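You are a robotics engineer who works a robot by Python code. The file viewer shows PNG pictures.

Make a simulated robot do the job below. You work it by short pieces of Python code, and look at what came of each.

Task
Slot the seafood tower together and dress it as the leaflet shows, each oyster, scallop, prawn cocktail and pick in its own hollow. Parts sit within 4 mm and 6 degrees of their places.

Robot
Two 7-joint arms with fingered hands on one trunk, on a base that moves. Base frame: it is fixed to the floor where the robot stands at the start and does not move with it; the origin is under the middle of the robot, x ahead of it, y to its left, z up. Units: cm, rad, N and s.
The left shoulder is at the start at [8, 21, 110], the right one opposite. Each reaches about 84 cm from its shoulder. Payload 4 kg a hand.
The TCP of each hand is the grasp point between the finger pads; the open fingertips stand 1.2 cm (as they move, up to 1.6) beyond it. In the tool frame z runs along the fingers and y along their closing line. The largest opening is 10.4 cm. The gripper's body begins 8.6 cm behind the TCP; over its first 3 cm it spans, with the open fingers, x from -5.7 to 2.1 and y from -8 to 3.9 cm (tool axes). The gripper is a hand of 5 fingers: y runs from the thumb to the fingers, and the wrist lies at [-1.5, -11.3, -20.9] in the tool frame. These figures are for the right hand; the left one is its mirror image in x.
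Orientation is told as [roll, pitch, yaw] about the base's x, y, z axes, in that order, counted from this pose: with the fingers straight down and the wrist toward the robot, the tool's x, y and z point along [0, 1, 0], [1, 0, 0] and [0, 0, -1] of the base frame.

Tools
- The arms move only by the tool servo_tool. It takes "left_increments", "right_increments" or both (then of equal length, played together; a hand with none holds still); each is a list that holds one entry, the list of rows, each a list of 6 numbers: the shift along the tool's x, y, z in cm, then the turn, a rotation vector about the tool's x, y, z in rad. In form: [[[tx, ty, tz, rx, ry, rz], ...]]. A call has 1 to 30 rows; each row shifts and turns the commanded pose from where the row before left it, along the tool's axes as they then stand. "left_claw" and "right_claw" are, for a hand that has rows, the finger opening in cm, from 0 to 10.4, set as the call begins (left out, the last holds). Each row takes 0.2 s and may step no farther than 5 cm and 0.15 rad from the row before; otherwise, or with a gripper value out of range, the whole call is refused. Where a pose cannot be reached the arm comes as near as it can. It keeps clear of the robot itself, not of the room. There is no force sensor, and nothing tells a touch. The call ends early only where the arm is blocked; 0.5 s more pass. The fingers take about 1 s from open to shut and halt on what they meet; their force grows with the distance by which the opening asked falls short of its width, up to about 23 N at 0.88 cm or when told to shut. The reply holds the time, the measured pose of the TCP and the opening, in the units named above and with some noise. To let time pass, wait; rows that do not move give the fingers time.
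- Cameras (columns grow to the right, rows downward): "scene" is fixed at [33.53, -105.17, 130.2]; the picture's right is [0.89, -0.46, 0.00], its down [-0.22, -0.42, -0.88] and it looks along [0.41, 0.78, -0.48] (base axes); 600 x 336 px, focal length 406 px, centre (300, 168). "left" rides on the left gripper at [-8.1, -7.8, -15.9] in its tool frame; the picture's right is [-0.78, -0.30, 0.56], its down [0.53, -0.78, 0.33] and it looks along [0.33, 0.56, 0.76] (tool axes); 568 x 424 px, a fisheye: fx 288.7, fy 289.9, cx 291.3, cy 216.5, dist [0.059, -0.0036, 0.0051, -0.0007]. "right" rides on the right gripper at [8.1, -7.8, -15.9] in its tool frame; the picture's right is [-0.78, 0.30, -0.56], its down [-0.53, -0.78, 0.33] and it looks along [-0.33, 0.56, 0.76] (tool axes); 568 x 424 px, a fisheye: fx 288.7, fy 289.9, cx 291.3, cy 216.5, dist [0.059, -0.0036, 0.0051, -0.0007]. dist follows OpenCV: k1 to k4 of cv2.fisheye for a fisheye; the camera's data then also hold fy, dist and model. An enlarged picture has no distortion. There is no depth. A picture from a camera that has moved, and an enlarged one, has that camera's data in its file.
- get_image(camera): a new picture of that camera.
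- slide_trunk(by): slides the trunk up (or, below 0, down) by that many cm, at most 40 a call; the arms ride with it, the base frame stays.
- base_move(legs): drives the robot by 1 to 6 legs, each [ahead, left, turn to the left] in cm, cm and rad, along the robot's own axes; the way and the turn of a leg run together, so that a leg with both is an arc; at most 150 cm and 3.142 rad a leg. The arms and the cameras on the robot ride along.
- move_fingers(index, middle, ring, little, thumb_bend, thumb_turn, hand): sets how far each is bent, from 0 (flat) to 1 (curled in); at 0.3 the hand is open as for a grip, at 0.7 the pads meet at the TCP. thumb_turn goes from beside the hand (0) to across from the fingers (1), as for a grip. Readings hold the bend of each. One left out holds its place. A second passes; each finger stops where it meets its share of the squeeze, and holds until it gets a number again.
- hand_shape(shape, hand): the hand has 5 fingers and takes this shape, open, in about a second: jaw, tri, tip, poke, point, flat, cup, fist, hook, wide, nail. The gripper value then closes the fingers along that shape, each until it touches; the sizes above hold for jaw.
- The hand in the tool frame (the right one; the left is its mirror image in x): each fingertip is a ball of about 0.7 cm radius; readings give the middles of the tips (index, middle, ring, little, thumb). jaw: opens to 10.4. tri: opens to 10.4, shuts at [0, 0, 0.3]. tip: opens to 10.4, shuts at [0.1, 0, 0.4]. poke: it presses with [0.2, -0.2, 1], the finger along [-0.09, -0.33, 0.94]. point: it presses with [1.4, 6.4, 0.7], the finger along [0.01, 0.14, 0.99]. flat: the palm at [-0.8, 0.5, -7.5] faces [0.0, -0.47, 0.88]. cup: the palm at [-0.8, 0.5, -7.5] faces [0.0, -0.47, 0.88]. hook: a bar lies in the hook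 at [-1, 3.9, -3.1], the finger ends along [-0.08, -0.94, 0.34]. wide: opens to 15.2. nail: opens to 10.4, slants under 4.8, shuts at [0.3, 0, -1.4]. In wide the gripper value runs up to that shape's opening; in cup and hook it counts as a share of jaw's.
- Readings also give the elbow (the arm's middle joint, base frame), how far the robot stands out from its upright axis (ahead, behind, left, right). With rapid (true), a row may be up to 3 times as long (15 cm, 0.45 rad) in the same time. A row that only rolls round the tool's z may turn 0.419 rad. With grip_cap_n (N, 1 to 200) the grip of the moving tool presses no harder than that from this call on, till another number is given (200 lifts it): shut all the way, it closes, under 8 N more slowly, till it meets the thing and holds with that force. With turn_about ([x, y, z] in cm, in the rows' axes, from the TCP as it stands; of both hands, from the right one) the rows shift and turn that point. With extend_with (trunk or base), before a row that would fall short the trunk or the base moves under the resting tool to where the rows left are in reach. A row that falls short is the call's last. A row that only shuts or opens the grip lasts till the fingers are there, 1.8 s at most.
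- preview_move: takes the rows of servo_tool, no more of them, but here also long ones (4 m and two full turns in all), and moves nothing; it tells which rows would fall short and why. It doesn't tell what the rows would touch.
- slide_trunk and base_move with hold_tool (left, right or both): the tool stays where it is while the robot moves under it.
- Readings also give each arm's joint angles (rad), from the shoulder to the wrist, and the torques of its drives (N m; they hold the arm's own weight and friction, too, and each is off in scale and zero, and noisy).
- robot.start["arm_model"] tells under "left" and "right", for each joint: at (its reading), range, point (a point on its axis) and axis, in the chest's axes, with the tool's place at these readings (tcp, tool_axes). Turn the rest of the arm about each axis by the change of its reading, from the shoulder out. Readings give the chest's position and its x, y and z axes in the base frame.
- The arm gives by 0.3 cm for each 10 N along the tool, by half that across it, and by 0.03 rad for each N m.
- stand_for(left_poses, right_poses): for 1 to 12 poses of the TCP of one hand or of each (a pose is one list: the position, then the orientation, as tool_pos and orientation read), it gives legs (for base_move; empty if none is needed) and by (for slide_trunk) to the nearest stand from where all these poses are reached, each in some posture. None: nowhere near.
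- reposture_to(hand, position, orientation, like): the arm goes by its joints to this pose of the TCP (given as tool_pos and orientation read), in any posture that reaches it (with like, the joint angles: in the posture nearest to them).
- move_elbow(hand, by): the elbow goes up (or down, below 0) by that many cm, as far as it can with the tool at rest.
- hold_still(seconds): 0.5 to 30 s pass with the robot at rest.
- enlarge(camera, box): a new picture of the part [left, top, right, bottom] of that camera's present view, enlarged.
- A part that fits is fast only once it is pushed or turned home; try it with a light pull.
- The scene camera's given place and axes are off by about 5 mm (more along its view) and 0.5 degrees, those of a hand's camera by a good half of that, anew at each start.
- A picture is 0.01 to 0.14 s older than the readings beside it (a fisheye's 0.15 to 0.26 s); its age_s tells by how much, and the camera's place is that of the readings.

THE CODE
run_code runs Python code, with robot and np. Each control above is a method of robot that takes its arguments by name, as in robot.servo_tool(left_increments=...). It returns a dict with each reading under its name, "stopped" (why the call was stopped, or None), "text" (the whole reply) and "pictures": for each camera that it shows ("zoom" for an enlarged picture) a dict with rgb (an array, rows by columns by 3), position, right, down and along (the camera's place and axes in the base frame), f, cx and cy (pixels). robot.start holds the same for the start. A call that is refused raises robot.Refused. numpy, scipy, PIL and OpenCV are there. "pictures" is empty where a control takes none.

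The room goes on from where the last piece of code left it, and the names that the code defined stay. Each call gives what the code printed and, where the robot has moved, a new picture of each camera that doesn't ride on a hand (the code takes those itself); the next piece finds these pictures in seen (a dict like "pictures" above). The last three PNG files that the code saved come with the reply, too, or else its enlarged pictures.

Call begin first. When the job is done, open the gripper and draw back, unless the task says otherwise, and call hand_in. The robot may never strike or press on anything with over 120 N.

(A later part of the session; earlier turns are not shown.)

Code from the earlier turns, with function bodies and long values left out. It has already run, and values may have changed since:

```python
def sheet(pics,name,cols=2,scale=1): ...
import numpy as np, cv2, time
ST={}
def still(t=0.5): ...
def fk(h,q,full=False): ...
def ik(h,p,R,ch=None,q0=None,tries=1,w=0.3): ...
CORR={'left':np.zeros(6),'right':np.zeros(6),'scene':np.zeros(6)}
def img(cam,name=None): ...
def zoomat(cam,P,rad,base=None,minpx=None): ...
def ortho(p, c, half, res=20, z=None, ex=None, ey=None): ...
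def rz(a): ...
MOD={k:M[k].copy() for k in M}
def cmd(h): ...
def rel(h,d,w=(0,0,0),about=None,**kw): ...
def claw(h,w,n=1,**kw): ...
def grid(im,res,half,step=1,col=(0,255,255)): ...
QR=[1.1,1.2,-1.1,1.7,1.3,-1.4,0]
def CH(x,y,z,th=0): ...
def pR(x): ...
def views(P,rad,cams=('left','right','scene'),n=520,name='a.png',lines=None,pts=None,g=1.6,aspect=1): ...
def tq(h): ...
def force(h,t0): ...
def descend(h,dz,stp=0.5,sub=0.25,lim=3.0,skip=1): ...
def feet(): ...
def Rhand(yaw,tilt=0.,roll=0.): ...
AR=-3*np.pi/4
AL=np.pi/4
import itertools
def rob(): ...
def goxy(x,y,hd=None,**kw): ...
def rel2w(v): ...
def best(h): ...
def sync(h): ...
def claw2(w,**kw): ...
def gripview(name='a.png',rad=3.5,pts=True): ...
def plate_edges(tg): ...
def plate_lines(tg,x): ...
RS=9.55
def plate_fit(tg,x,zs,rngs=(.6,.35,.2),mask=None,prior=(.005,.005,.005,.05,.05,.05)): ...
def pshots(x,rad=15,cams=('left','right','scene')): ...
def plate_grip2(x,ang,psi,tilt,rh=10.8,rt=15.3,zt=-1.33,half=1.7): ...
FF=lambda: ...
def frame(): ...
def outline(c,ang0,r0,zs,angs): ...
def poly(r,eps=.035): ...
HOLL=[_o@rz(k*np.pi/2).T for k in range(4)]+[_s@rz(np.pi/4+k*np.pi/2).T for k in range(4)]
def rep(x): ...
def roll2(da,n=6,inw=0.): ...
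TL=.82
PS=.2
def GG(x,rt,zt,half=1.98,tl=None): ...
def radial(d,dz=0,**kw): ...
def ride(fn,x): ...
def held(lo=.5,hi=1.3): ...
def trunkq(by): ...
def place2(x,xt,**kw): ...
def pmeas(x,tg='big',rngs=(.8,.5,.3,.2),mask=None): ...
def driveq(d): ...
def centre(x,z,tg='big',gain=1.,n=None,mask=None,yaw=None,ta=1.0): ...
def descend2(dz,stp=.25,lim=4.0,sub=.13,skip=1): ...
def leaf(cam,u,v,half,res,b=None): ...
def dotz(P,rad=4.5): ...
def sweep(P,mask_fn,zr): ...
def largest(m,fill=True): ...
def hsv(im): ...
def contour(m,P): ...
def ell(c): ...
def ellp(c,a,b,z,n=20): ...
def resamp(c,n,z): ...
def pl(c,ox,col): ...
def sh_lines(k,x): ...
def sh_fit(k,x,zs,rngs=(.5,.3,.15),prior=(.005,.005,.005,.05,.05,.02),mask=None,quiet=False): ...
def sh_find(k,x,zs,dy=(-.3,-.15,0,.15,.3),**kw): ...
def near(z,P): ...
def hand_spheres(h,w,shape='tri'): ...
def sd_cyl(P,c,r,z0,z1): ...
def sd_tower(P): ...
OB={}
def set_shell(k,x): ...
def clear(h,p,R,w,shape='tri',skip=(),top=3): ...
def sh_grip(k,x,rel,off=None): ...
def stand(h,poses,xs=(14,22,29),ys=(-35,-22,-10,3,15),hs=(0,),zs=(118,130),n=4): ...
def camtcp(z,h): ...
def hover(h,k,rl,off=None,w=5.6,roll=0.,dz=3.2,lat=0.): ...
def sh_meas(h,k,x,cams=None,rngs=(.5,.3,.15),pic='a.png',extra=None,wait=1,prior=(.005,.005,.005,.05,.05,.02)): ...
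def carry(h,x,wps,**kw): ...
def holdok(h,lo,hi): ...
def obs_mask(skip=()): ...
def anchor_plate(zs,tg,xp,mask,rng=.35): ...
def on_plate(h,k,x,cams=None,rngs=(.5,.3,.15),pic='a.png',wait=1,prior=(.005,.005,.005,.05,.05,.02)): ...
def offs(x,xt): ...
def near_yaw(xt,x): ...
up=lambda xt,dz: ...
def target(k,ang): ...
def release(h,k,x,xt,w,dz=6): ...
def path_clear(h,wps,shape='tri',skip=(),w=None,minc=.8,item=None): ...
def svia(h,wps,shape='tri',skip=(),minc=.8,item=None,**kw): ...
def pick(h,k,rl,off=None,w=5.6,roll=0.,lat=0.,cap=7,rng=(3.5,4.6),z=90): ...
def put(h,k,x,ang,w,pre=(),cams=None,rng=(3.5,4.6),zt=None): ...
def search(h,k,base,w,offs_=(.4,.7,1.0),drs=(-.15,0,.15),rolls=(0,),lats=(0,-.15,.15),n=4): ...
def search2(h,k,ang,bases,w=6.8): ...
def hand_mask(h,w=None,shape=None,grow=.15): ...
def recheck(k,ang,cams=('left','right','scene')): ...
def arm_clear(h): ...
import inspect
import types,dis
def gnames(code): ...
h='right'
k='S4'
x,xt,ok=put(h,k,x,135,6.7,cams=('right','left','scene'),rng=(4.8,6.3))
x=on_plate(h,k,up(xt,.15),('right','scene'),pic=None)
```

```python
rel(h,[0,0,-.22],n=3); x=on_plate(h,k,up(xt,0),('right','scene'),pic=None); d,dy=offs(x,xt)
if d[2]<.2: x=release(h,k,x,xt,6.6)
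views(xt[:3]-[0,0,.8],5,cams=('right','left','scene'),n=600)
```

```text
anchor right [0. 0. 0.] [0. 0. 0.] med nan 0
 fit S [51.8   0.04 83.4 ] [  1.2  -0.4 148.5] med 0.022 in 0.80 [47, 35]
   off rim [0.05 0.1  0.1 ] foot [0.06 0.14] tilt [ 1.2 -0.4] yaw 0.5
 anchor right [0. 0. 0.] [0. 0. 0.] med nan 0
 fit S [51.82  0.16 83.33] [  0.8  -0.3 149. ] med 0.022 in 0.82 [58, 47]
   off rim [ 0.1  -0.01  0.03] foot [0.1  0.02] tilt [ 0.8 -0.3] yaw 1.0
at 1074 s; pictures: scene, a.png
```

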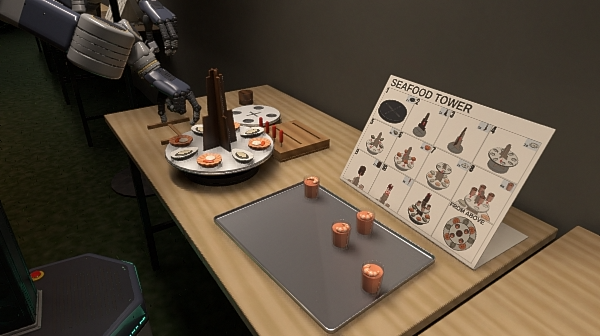

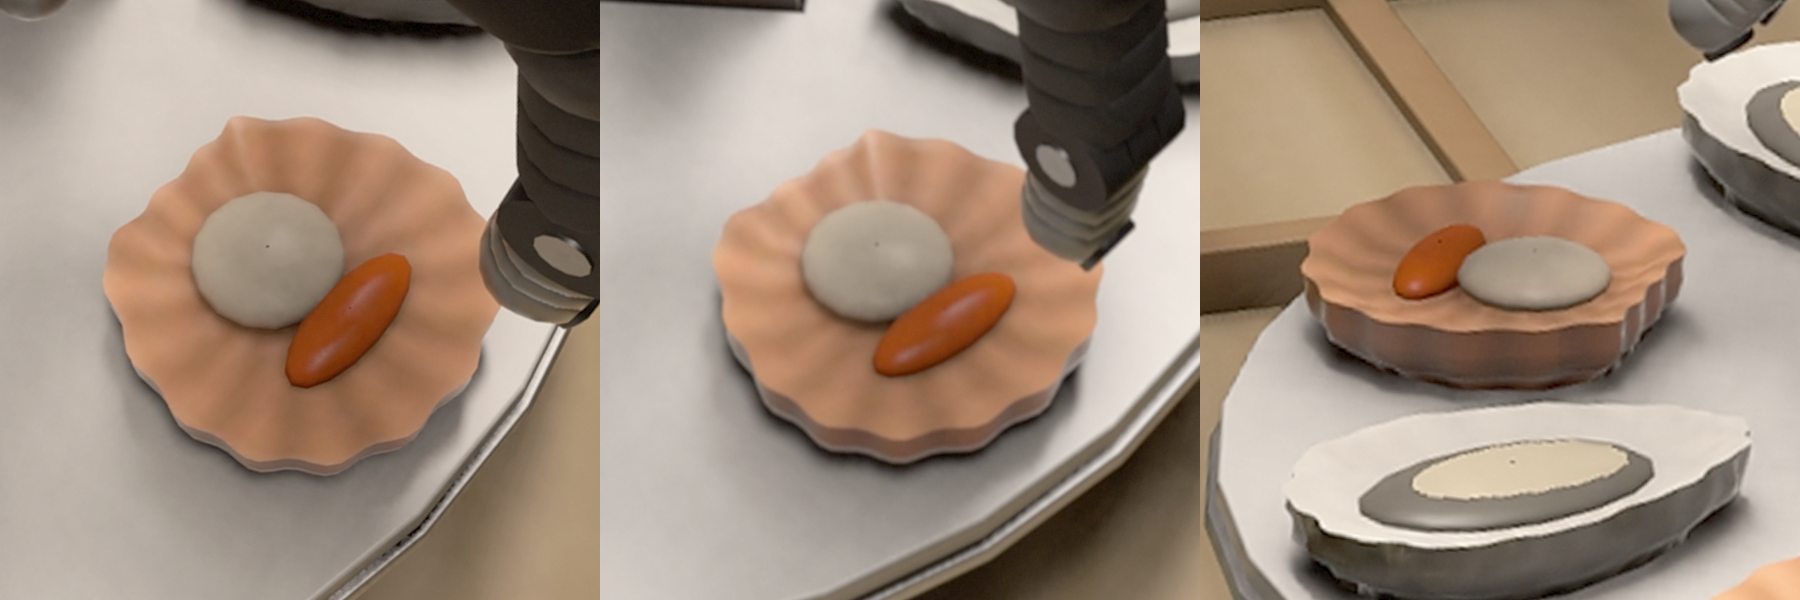

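```python
p_,R_=cmd('right'); svia('right',[(p_+[-4,0,6],R_),(np.array([48,-8,106.]),Rhand(0))],step=2.5,astep=.1)
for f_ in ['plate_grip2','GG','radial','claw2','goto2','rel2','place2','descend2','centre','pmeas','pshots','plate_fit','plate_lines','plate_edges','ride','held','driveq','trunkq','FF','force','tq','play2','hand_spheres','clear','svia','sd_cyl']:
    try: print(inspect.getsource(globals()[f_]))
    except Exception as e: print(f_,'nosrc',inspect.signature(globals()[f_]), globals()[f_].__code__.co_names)
print(MOD['small'],RS,HOLL)
```

```text
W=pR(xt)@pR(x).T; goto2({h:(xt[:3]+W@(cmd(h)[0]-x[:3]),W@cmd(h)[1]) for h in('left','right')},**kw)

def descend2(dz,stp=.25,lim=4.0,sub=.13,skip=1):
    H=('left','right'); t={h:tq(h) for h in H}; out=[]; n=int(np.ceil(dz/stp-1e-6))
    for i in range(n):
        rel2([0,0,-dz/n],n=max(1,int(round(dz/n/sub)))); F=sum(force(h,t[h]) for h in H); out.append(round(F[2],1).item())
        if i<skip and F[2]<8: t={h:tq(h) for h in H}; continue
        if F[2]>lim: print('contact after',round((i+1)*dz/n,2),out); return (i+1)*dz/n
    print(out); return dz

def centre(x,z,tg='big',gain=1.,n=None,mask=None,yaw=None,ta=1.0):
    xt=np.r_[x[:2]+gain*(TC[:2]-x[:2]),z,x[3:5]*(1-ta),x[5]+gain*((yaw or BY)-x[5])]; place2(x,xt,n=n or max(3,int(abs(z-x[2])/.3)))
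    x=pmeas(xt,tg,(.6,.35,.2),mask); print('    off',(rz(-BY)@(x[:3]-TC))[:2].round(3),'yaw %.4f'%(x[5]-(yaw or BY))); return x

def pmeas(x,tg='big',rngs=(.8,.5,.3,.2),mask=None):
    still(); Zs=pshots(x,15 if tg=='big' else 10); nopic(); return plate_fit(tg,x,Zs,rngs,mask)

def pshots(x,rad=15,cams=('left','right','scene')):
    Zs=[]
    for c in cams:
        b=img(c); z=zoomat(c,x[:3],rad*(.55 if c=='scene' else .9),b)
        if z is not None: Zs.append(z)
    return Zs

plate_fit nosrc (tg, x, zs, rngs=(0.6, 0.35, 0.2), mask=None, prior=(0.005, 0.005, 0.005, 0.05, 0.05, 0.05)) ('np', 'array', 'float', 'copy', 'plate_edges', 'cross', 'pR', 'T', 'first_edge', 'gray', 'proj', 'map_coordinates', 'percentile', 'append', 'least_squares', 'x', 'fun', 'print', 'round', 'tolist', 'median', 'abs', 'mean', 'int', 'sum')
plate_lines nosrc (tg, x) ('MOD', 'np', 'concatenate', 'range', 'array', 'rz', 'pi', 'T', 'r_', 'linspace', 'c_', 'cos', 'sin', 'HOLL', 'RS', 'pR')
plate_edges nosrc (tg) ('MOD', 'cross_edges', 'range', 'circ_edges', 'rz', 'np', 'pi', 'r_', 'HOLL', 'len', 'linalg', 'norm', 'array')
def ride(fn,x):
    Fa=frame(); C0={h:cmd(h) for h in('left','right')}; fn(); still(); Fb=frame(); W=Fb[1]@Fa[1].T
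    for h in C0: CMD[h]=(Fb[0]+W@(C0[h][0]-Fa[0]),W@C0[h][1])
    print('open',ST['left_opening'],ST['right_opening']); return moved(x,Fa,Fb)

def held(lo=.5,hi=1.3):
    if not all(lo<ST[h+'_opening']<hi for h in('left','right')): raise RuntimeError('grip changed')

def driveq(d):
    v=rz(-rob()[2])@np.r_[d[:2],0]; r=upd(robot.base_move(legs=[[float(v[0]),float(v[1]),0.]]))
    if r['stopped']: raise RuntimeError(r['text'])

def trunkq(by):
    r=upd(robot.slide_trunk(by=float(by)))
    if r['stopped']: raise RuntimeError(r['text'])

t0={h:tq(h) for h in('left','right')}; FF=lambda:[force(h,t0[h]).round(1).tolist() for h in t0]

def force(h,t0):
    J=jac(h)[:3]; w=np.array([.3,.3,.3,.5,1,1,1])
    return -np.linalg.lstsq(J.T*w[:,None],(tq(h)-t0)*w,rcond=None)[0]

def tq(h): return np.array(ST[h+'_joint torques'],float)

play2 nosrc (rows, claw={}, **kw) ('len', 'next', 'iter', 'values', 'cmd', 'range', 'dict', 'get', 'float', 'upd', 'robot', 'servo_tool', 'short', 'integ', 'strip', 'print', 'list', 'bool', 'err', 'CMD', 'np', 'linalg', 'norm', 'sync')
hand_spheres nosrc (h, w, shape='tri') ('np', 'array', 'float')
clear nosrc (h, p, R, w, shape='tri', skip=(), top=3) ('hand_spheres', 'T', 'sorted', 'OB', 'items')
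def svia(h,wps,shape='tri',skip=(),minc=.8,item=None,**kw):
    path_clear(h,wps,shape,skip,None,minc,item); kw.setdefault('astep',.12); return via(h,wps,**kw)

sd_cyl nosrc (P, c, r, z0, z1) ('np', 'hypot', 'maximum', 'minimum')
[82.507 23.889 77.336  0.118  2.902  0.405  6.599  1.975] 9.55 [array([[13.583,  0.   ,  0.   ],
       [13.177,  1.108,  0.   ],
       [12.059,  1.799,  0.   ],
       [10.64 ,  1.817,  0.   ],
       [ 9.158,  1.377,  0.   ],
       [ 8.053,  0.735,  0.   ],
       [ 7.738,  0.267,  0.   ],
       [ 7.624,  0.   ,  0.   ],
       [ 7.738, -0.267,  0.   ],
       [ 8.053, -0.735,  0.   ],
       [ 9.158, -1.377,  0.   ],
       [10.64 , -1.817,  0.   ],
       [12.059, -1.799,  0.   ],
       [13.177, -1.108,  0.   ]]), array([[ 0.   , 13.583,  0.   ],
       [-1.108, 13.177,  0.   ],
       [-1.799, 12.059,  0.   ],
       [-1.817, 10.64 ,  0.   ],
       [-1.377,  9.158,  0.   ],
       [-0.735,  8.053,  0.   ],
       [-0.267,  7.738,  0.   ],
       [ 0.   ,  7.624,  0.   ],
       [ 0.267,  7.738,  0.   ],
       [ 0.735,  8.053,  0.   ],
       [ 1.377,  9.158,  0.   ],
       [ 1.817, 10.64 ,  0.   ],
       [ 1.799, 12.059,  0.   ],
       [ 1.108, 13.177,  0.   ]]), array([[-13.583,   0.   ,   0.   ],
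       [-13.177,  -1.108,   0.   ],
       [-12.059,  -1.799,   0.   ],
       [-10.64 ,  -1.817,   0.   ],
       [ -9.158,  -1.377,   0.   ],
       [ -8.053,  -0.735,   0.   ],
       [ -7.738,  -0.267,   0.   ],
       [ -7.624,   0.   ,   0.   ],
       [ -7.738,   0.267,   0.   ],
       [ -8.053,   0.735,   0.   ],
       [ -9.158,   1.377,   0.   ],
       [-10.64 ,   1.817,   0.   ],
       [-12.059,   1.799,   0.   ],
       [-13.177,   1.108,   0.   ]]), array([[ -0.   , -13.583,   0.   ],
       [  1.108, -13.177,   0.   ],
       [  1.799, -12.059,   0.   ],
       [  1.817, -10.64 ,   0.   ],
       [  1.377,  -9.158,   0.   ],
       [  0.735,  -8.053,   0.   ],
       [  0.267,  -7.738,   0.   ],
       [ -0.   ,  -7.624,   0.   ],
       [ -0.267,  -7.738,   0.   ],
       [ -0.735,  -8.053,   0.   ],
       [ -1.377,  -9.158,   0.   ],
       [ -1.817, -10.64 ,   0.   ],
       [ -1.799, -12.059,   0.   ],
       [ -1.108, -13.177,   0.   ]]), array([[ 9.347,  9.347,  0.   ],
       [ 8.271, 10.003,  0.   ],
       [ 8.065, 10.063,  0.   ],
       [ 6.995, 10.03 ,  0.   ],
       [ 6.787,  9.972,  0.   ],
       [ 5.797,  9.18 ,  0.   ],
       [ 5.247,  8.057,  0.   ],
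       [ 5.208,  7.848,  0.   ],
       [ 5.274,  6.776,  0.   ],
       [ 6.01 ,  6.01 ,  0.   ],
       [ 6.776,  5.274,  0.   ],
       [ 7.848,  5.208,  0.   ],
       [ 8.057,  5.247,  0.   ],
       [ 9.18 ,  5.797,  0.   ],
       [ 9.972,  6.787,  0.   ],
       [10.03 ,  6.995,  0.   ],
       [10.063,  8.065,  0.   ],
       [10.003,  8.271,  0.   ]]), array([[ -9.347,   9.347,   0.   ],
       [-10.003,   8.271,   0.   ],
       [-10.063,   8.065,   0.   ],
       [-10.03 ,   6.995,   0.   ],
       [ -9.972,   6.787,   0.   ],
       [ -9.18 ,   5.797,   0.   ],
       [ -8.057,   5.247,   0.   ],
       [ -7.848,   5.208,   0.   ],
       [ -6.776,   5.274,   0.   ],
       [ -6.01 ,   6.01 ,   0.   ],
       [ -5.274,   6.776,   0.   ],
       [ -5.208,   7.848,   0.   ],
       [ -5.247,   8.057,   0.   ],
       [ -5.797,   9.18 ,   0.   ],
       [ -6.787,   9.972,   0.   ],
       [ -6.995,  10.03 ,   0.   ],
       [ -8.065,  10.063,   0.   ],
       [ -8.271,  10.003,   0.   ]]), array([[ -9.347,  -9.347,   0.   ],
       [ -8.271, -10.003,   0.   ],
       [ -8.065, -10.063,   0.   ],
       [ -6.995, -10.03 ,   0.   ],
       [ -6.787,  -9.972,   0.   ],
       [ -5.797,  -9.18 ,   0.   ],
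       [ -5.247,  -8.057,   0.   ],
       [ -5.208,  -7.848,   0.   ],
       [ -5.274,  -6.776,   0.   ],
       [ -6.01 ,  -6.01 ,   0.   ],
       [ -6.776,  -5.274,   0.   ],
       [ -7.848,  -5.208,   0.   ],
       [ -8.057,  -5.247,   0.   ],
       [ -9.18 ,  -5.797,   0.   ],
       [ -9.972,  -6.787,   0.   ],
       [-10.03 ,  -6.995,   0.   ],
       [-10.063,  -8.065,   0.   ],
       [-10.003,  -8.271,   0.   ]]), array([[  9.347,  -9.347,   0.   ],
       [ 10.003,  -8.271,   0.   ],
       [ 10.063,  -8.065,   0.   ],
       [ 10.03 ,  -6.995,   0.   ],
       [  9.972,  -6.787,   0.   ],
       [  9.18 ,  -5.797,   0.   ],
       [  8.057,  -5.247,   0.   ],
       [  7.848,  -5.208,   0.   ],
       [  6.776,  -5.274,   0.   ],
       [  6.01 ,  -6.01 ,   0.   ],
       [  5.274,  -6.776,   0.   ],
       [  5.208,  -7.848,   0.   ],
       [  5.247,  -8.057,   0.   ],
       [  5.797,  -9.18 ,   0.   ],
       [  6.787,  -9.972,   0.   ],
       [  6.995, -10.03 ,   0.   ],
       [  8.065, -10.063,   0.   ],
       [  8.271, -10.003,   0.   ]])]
at 1076 s; pictures: scene
```

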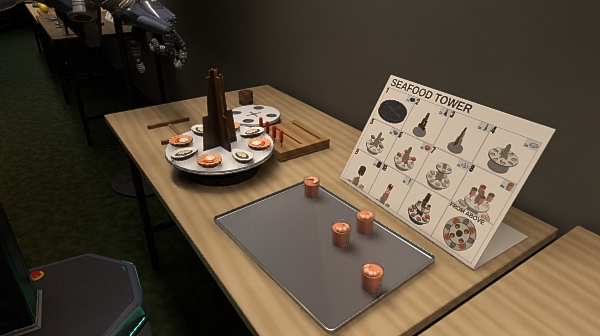

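```python
print(PS,TL,AL,AR)
print(np.round(hand_spheres('right',2.4),2))
print(rob(),ST['left_tool_pos'],ST['right_tool_pos'])
```

```text
0.2 0.82 0.7853981633974483 -2.356194490192345
[[  0.85   1.92   0.38   0.72]
 [  0.85   2.25  -0.03   0.77]
 [  0.85   2.57  -0.44   0.82]
 [  0.85   2.9   -0.85   0.87]
 [  0.89   3.17  -1.57   0.89]
 [  0.93   3.44  -2.28   0.9 ]
 [  0.98   3.72  -3.     0.92]
 [  1.02   3.58  -4.67   0.98]
 [  1.06   3.44  -6.33   1.04]
 [  1.1    3.3   -8.     1.1 ]
 [ -0.87   1.92   0.38   0.72]
 [ -0.87   2.25  -0.03   0.77]
 [ -0.87   2.57  -0.44   0.82]
 [ -0.87   2.9   -0.85   0.87]
 [ -0.88   3.17  -1.57   0.89]
 [ -0.88   3.44  -2.28   0.9 ]
 [ -0.88   3.72  -3.     0.92]
 [ -0.89   3.58  -4.67   0.98]
 [ -0.9    3.44  -6.33   1.04]
 [ -0.9    3.3   -8.     1.1 ]
 [ -2.5   -0.7   -5.5    0.72]
 [ -2.5   -0.47  -4.97   0.77]
 [ -2.5   -0.23  -4.43   0.82]
 [ -2.5    0.    -3.9    0.87]
 [ -2.53   0.9   -3.8    0.89]
 [ -2.57   1.8   -3.7    0.9 ]
 [ -2.6    2.7   -3.6    0.92]
 [ -2.63   2.83  -5.07   0.98]
 [ -2.67   2.97  -6.53   1.04]
 [ -2.7    3.1   -8.     1.1 ]
 [ -3.7   -0.7   -6.1    0.72]
 [ -3.7   -0.47  -5.57   0.77]
 [ -3.7   -0.23  -5.03   0.82]
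 [ -3.7    0.    -4.5    0.87]
 [ -3.85   0.9   -4.4    0.89]
 [ -4.     1.8   -4.3    0.9 ]
 [ -4.15   2.7   -4.2    0.92]
 [ -4.3    2.83  -5.47   0.98]
 [ -4.45   2.97  -6.73   1.04]
 [ -4.6    3.1   -8.     1.1 ]
 [  0.    -1.98   0.3    0.78]
 [  0.    -2.22  -0.22   0.82]
 [  0.    -2.46  -0.73   0.86]
 [  0.    -2.7   -1.25   0.9 ]
 [  0.    -3.04  -2.3    0.95]
 [  0.    -3.39  -3.35   1.  ]
 [  0.    -3.73  -4.4    1.05]
 [  0.    -3.62  -5.27   1.25]
 [  0.    -3.5   -6.13   1.45]
 [  0.    -3.39  -7.     1.65]
 [  0.    -3.16  -7.77   1.6 ]
 [  0.    -2.93  -8.53   1.55]
 [  0.    -2.7   -9.3    1.5 ]
 [  0.8    2.3   -8.8    1.5 ]
 [  0.8    0.87  -9.6    1.57]
 [  0.8   -0.57 -10.4    1.63]
 [  0.8   -2.   -11.2    1.7 ]
 [  0.63  -3.17 -12.07   1.87]
 [  0.47  -4.33 -12.93   2.03]
 [  0.3   -5.5  -13.8    2.2 ]
 [ -1.7    2.3   -8.8    1.5 ]
 [ -1.7    0.87  -9.6    1.57]
 [ -1.7   -0.57 -10.4    1.63]
 [ -1.7   -2.   -11.2    1.7 ]
 [ -1.63  -3.17 -12.07   1.87]
 [ -1.57  -4.33 -12.93   2.03]
 [ -1.5   -5.5  -13.8    2.2 ]
 [ -4.2    2.3   -8.8    1.5 ]
 [ -4.2    0.87  -9.6    1.57]
 [ -4.2   -0.57 -10.4    1.63]
 [ -4.2   -2.   -11.2    1.7 ]
 [ -3.9   -3.17 -12.07   1.87]
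 [ -3.6   -4.33 -12.93   2.03]
 [ -3.3   -5.5  -13.8    2.2 ]
 [ -1.5   -7.5  -16.     4.6 ]
 [ -1.5  -11.3  -20.9    6.5 ]
 [  8.1   -7.8  -15.9    1.5 ]
 [  8.8   -9.   -17.5    2.8 ]
 [  4.5   -8.5  -17.     1.5 ]]
[ 8.27  17.75   0.005] [54.03, 23.92, 103.03] [48.02, -8.08, 105.87]
at 1076 s; pictures: none, as the robot has not moved
```

```python
svia('right',[(np.array([48,-22,108.]),Rhand(0.3))],step=2.5,astep=.1)
svia('left',[(np.array([58,30,100.]),Rhand(-.3))],step=2.5,astep=.1)
goxy(24,17); still(1); sync('left'); sync('right'); print(cmd('left')[0],ST['left_elbow'],arm_clear('right'))
svia('left',[(np.array([78,36,93.]),Rhand(-.3))],step=2.5,astep=.1); print(ST['left_elbow'])
still(); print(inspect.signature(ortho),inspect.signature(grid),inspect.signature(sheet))
views([84,28,77],20,cams=('left','scene'),n=900)
```

```text
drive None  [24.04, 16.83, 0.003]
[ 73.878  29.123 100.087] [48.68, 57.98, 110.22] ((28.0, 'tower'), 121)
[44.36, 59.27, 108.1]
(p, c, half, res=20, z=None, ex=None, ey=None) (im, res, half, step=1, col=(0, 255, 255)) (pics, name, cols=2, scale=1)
at 1086 s; pictures: scene, a.png
```

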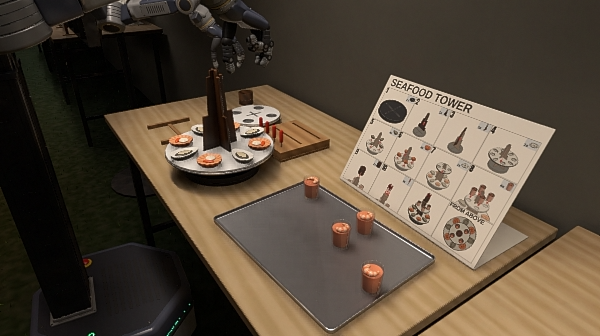

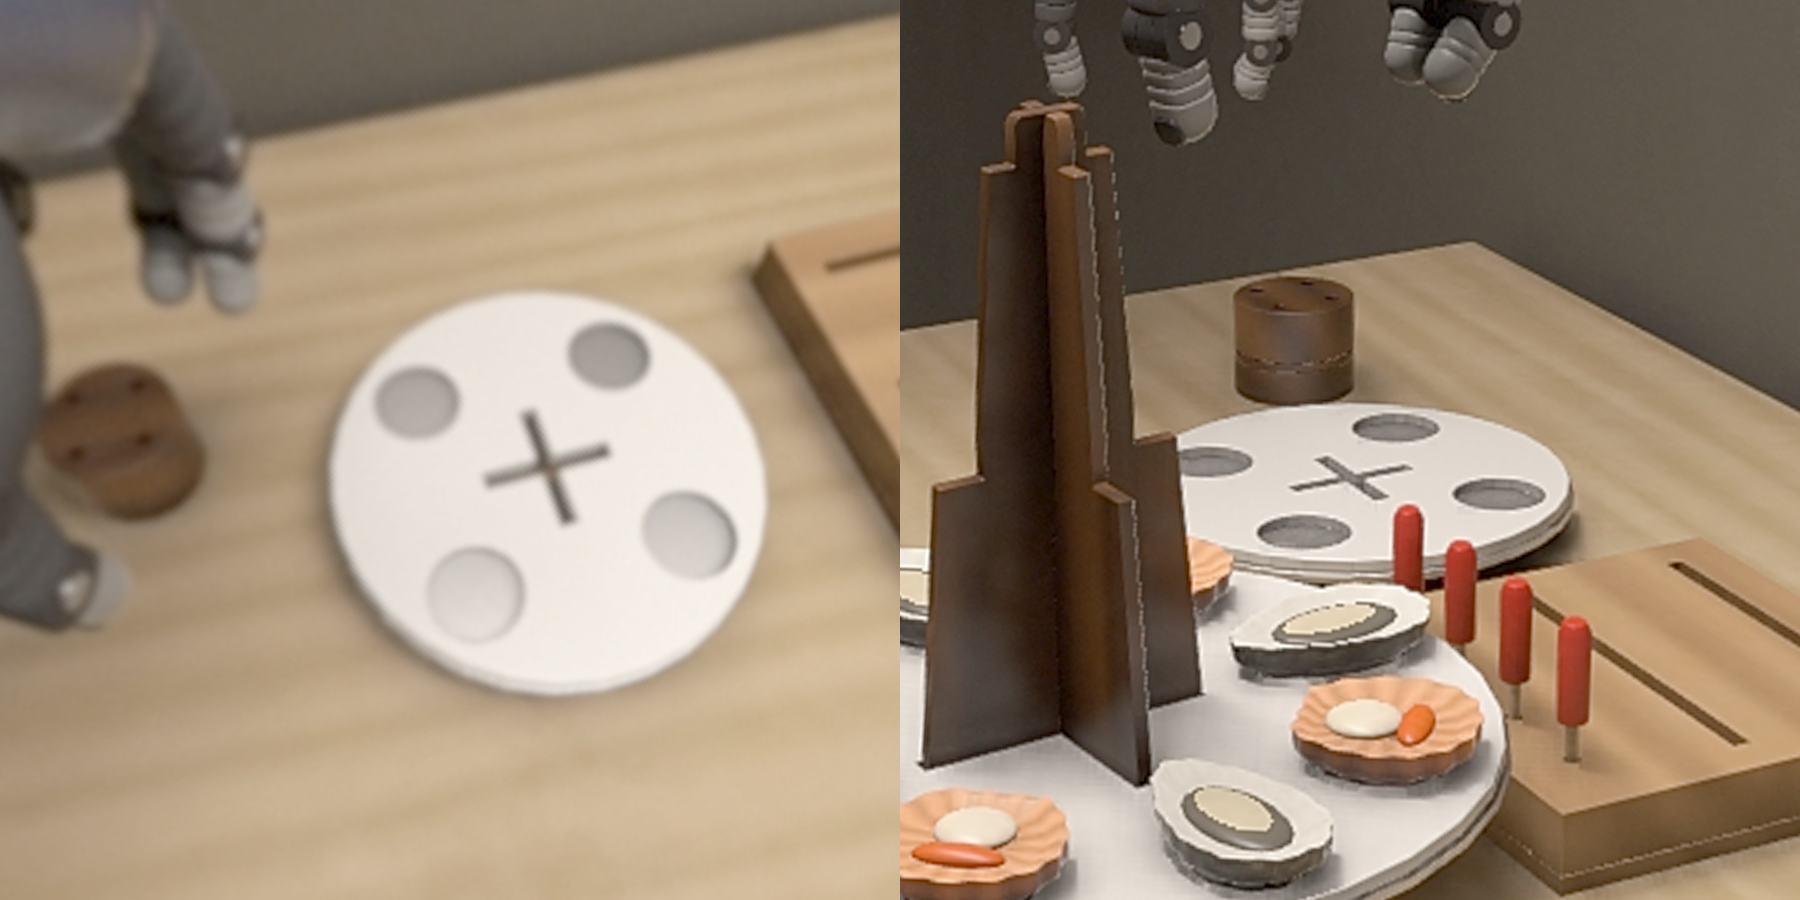

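```python
xs0=np.r_[MOD['small'][:3],0,0,MOD['small'][3]]
xs=pmeas(xs0,'small'); print(xs)
zl=zoomat('left',np.array([83,26,77.]),16,img('left'))
o1=ortho(zl,np.array([83,26,77.33]),18,res=22); 
zs_=zoomat('scene',np.array([55,33,76.3]),18,img('scene'))
o2=ortho(zs_,np.array([55,33,76.33]),18,res=22)
print(type(o1),np.shape(o1))
sheet([grid(o1,22,18,2),grid(o2,22,18,2)],'a.png')
print(ST['text'] if 'text' in ST else list(ST))
```

```text
fit small [82.497 23.901 77.315] [-0.001, 0.0006, 0.1174] med 0.026 in 0.80 [108, 108, 103]
[82.497 23.901 77.315 -0.001  0.001  0.117]
<class 'numpy.ndarray'> (792, 792, 3)
time_s: 1086.2
left_tool_pos: [78.11, 35.95, 92.96]
left_orientation: [-0.001, -0.003, -0.302]
left_opening: 6.61
left_shape: tri
left_bend: [0.45, 0.45, 0.95, 0.96, 0.45, 0.99]
left_fingertips: [[-0.87, 4.02, 0.32], [0.79, 4.06, 0.35], [2.57, -0.68, -5.47], [3.64, -0.81, -6.2], [0.04, -4.12, 0.26]]
left_joint angles: [0.955, 0.963, -1.443, 1.663, 0.763, -1.108, 0.344]
left_joint torques: [0.03, 10.31, 5.41, 2.13, -0.01, 0.56, 0.04]
left_elbow: [44.36, 59.27, 108.1]
right_tool_pos: [63.74, -22.73, 107.88]
right_orientation: [0.002, -0.005, 0.299]
right_opening: 6.53
right_shape: tri
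right_bend: [0.44, 0.45, 0.95, 0.96, 0.45, 0.99]
right_fingertips: [[0.93, 3.98, 0.36], [-0.81, 4.03, 0.46], [-2.45, -0.7, -5.56], [-3.7, -0.79, -6.19], [0.02, -4.09, 0.28]]
right_joint angles: [1.773, 1.459, -1.354, 1.901, 1.653, -1.171, -0.19]
right_joint torques: [-0.32, 13.01, 4.21, 0.68, 0.14, 0.72, -0.38]
right_elbow: [24.26, -32.96, 121.85]
trunk travel left (down, up): [-63.1, 20.9]
robot x, y, heading: [24.04, 16.83, 0.003]
stands out: [61.4, 27.0, 49.8, 55.5]
chest position: [24.2, 16.8, 125.44]
chest axes: [[1.0, 0.0063, -0.0019], [-0.0063, 1.0, 0.0006], [0.0019, -0.0005, 1.0]]
at 1086 s; pictures: scene, none.png, a.png
```

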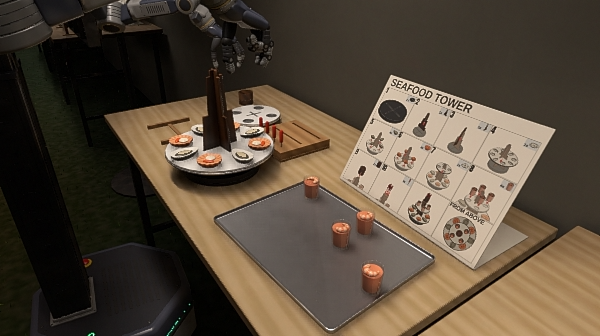

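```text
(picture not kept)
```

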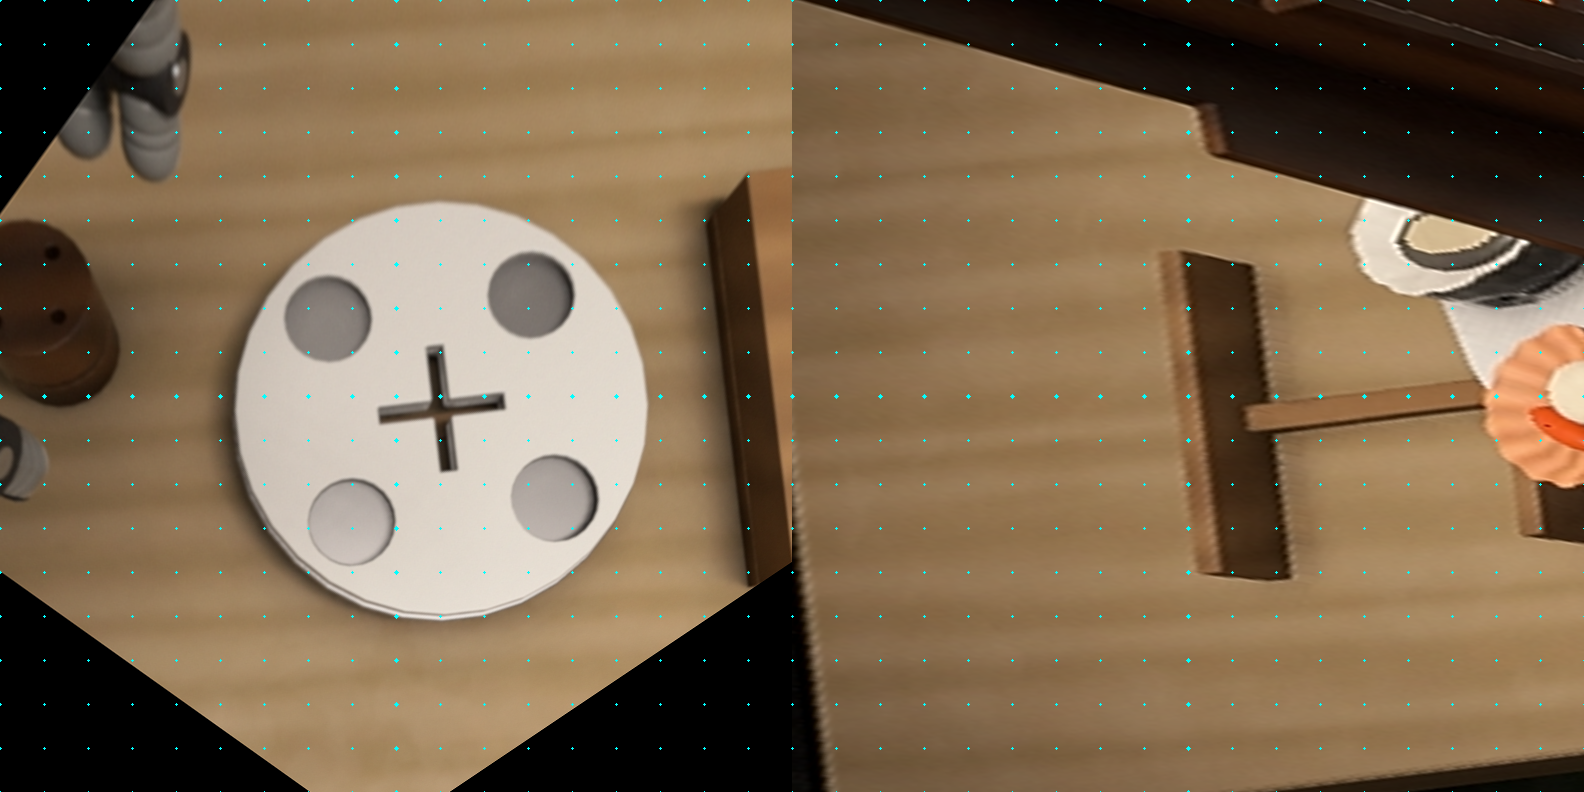

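```python
RS=9.36
def adj(x,h,roll=.45,z=.45,k=0):
    s=1 if h=='left' else -1; W=pR(x)@rz(k*np.pi/2); R=Rhand(0,0,-s*roll); c=np.array([0,s*4.667,z])
    return x[:3]+W@c, W@R
def armpts(h,q,ch):
    c,Cx=ch; pts=c+fk(h,q,True)[2]@Cx.T
    return pts,np.array([pts[i]*(1-t)+pts[j]*t for i,j in((1,3),(3,5)) for t in np.linspace(0,1,14)])
print(CH(20,20,125,0), QR)
res=[]
for st in itertools.product((22,27),(15,25,32,38),(120,130,138),(-.3,0,.2)):
    ch=CH(*st); row=[]
    for h in('left','right'):
        p_,R_=adj(xs,h); q,e,mg,el=ik(h,p_,R_,ch,QR); pts,A=armpts(h,q,ch)
        row+=[round(mg-e,2),round(float(OB['tower'](A).min()),1),np.round(el).tolist()]
    if row[0]>.2 and row[3]>.2: res.append((st,row))
res.sort(key=lambda r:-r[1][4])
for r in res[:25]: print(r)
```

```text
(array([ 20.,  20., 125.]), array([[1., 0., 0.],
       [0., 1., 0.],
       [0., 0., 1.]])) [1.1, 1.2, -1.1, 1.7, 1.3, -1.4, 0]
((27, 38, 138, 0), [0.27, 40.0, [47.0, 49.0, 112.0], 0.41, 12.7, [48.0, 12.0, 111.0]])
((27, 38, 130, 0.2), [0.51, 40.0, [47.0, 55.0, 105.0], 0.96, 12.6, [44.0, 13.0, 101.0]])
((22, 38, 130, 0), [0.52, 40.0, [47.0, 55.0, 105.0], 0.59, 11.5, [44.0, 9.0, 105.0]])
((27, 38, 120, 0.2), [0.94, 40.0, [48.0, 59.0, 96.0], 0.82, 11.5, [44.0, 14.0, 91.0]])
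((27, 38, 130, 0), [0.8, 40.0, [49.0, 58.0, 104.0], 0.88, 11.5, [44.0, 9.0, 102.0]])
((27, 38, 130, -0.3), [1.11, 40.0, [46.0, 56.0, 100.0], 0.5, 11.1, [45.0, 8.0, 106.0]])
((27, 32, 130, 0.2), [0.71, 40.0, [45.0, 54.0, 104.0], 0.98, 10.7, [43.0, 8.0, 101.0]])
((22, 38, 120, 0.2), [0.66, 40.0, [46.0, 56.0, 98.0], 0.93, 10.5, [43.0, 11.0, 93.0]])
((27, 32, 138, 0), [0.51, 40.0, [46.0, 49.0, 110.0], 0.48, 10.5, [47.0, 7.0, 111.0]])
((22, 32, 130, 0.2), [0.34, 40.0, [45.0, 51.0, 107.0], 0.86, 10.2, [44.0, 6.0, 103.0]])
((22, 38, 120, -0.3), [1.1, 40.0, [46.0, 56.0, 92.0], 0.59, 10.1, [43.0, 6.0, 100.0]])
((22, 32, 130, 0), [0.7, 40.0, [44.0, 52.0, 104.0], 0.65, 9.5, [44.0, 5.0, 105.0]])
((27, 32, 120, 0.2), [1.08, 40.0, [46.0, 57.0, 95.0], 0.91, 9.4, [43.0, 9.0, 91.0]])
((27, 38, 120, 0), [1.12, 40.0, [49.0, 60.0, 94.0], 0.99, 9.1, [43.0, 7.0, 93.0]])
((27, 32, 130, 0), [0.94, 40.0, [45.0, 54.0, 102.0], 0.93, 9.0, [44.0, 4.0, 102.0]])
((22, 38, 120, 0), [0.94, 40.0, [47.0, 57.0, 95.0], 0.98, 8.9, [43.0, 5.0, 96.0]])
((27, 32, 130, -0.3), [1.22, 40.0, [43.0, 51.0, 100.0], 0.55, 8.8, [45.0, 3.0, 106.0]])
((27, 38, 120, -0.3), [1.06, 40.0, [47.0, 56.0, 91.0], 0.92, 8.6, [43.0, 4.0, 97.0]])
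((27, 25, 138, 0.2), [0.33, 40.0, [46.0, 47.0, 112.0], 0.72, 8.5, [46.0, 3.0, 109.0]])
((22, 32, 120, 0.2), [0.82, 40.0, [45.0, 55.0, 97.0], 1.02, 8.1, [43.0, 5.0, 93.0]])
((27, 25, 138, 0), [0.65, 40.0, [45.0, 48.0, 110.0], 0.48, 8.0, [48.0, 1.0, 111.0]])
((22, 32, 120, -0.3), [1.11, 40.0, [45.0, 54.0, 92.0], 0.64, 7.9, [44.0, 1.0, 100.0]])
((27, 25, 130, 0.2), [0.83, 40.0, [43.0, 50.0, 103.0], 1.05, 7.5, [44.0, 0.0, 101.0]])
((22, 32, 120, 0), [1.07, 40.0, [45.0, 55.0, 94.0], 1.03, 7.0, [44.0, 0.0, 96.0]])
((27, 32, 120, 0), [1.12, 40.0, [46.0, 56.0, 92.0], 1.06, 7.0, [44.0, 2.0, 93.0]])
at 1086 s; pictures: none, as the robot has not moved
```

```python
OB['cap']=lambda P:sd_cyl(P,np.array([85.5,41.2]),3.2,75,80)
h='left'; ya=xs[5]-np.pi/4; R_=Rhand(ya); p_=xs[:3]+R_@[0,.12,0]+[0,0,.55]
claw(h,10.4); print(ST['left_fingertips'])
svia(h,[(p_+[0,0,6],R_),(p_+[0,0,1.5],R_)],step=1.5); still(); print(ST['left_elbow'],ST['left_fingertips'],best(h)[0]-cmd(h)[0])
def tipsw(h,src=None):
    p,R=src or best(h); return p+np.array(ST[h+'_fingertips'])@R.T
print((tipsw(h)-xs[:3])@rz(ya))
views(xs[:3]+[0,0,1],9,cams=('left','scene'),n=800,lines=plate_lines('small',xs))
```

```text
[[-0.87, 5.83, 0.34], [0.81, 5.86, 0.38], [2.57, -0.68, -5.47], [3.64, -0.81, -6.2], [0.02, -5.86, 0.25]]
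[51.28, 50.17, 106.36] [[-0.78, 5.77, 0.26], [0.81, 5.86, 0.38], [2.57, -0.68, -5.47], [3.64, -0.81, -6.2], [0.02, -5.86, 0.25]] [ 0.076  0.04  -0.097]
[[ 5.924 -0.701  1.681]
 [ 6.014  0.889  1.562]
 [-0.514  2.643  7.427]
 [-0.643  3.712  8.159]
 [-5.705  0.098  1.715]]
at 1093 s; pictures: scene, a.png
```

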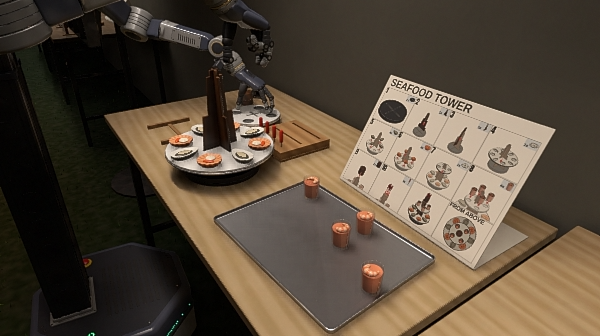

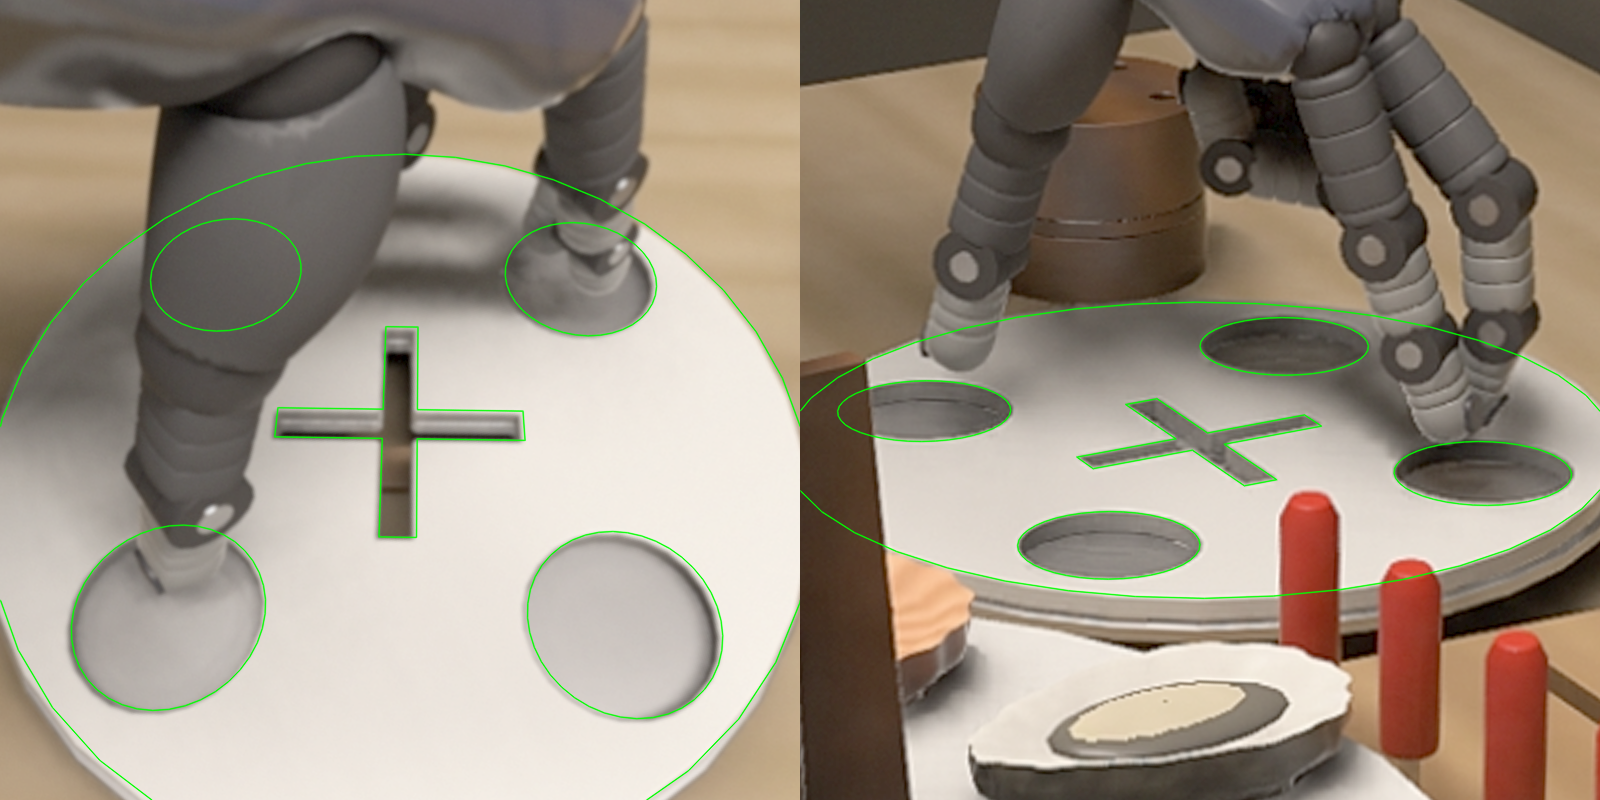

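```python
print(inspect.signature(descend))
rel(h,rz(ya)@[0,-.09,0]+[0,0,-.9],step=.45)
t_=tq(h); out=[]
for i in range(6):
    rel(h,[0,0,-.15],n=2); F=force(h,t_); tp=(tipsw(h)-xs[:3])@rz(ya); print(i,F.round(1),tp[[0,1,4]].round(2).tolist())
    if i==0: t_=tq(h); continue
    if F[2]>4: break
views(xs[:3]+[0,0,1],9,cams=('left','scene'),n=800)
```

```text
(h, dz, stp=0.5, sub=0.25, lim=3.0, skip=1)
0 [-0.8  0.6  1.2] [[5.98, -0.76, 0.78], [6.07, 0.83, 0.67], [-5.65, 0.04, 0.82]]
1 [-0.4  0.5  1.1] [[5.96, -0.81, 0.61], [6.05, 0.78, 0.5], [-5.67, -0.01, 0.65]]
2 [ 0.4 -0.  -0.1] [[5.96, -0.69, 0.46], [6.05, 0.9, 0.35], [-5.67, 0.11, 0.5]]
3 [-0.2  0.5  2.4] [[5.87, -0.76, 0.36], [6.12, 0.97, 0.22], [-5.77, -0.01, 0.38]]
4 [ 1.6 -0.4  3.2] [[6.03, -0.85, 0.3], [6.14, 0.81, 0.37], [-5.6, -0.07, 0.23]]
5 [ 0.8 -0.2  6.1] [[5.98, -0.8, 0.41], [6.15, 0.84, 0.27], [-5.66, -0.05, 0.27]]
at 1104 s; pictures: scene, a.png
```

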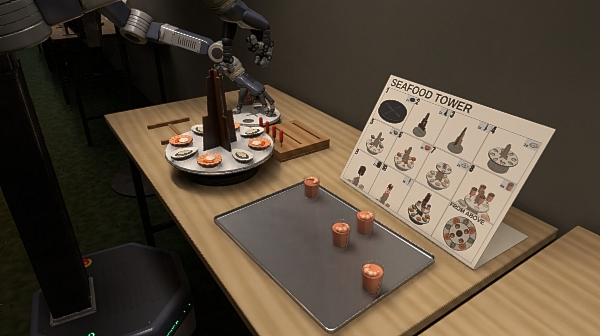

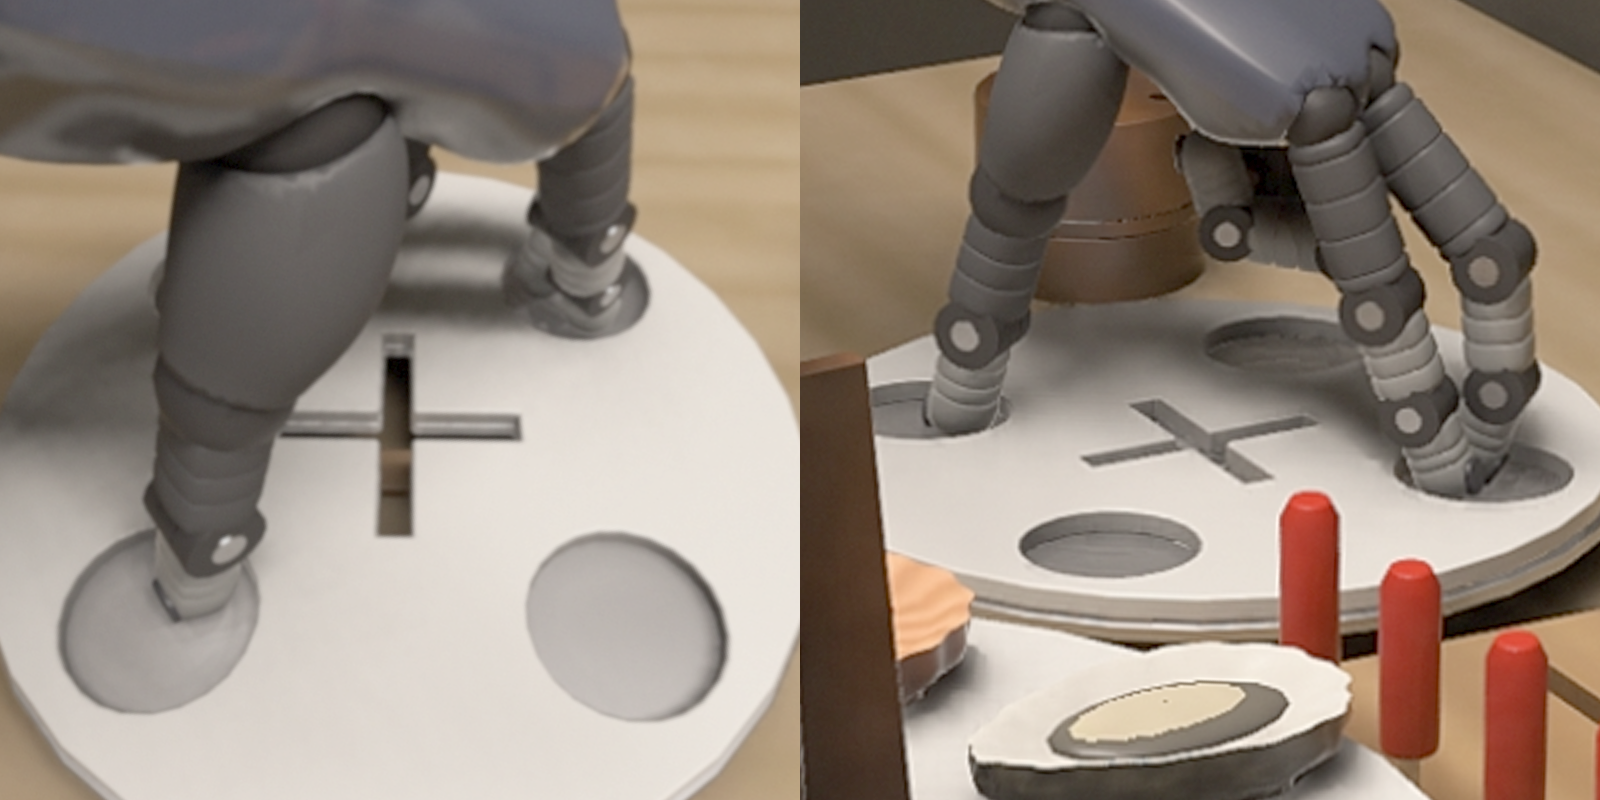

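```python
def tp_(h,x,ya): return ((tipsw(h)-x[:3])@rz(ya))[[0,1,4]].round(2).tolist()
claw(h,0,grip_cap_n=6); still(); print(ST[h+'_opening'],tp_(h,xs,ya),force(h,t_).round(1))
claw(h,0,grip_cap_n=12); still(); print(ST[h+'_opening'],tp_(h,xs,ya),force(h,t_).round(1))
for i in range(3):
    rel(h,[0,0,.25],n=2); print(ST[h+'_opening'],tp_(h,xs,ya),force(h,t_).round(1))
    if ST[h+'_opening']<8: claw(h,10.4); break
x1=pmeas(xs+[0,0,.3,0,0,0],'small',(.5,.35,.2),hand_mask(h))
views(xs[:3]+[0,0,1],10,cams=('left','scene'),n=800)
```

```text
9.33 [[5.57, -0.8, 0.16], [5.52, 0.85, 0.27], [-5.38, -0.03, 0.26]] [ 3.  -1.5  5.1]
9.22 [[5.57, -0.85, 0.14], [5.29, 0.92, 0.25], [-5.14, -0.01, 0.27]] [-0.2  0.7  7.4]
9.23 [[5.52, -0.89, 0.14], [5.25, 0.88, 0.25], [-5.18, -0.06, 0.28]] [ 1.  -0.5  2.1]
9.2 [[5.48, -0.95, 0.23], [5.21, 0.82, 0.33], [-5.1, -0.09, 0.42]] [ 0.5 -0.8  1.3]
9.11 [[5.27, -0.69, 0.34], [5.07, 0.94, 0.37], [-4.96, 0.01, 0.55]] [ 1.7 -1.  -0.4]
 fit small [82.515 23.915 77.322] [0.0006, -0.003, 0.118] med 0.020 in 0.78 [66, 67, 69]
at 1109 s; pictures: scene, none.png, a.png
```

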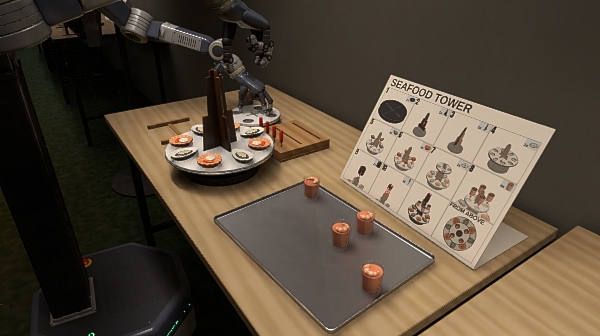

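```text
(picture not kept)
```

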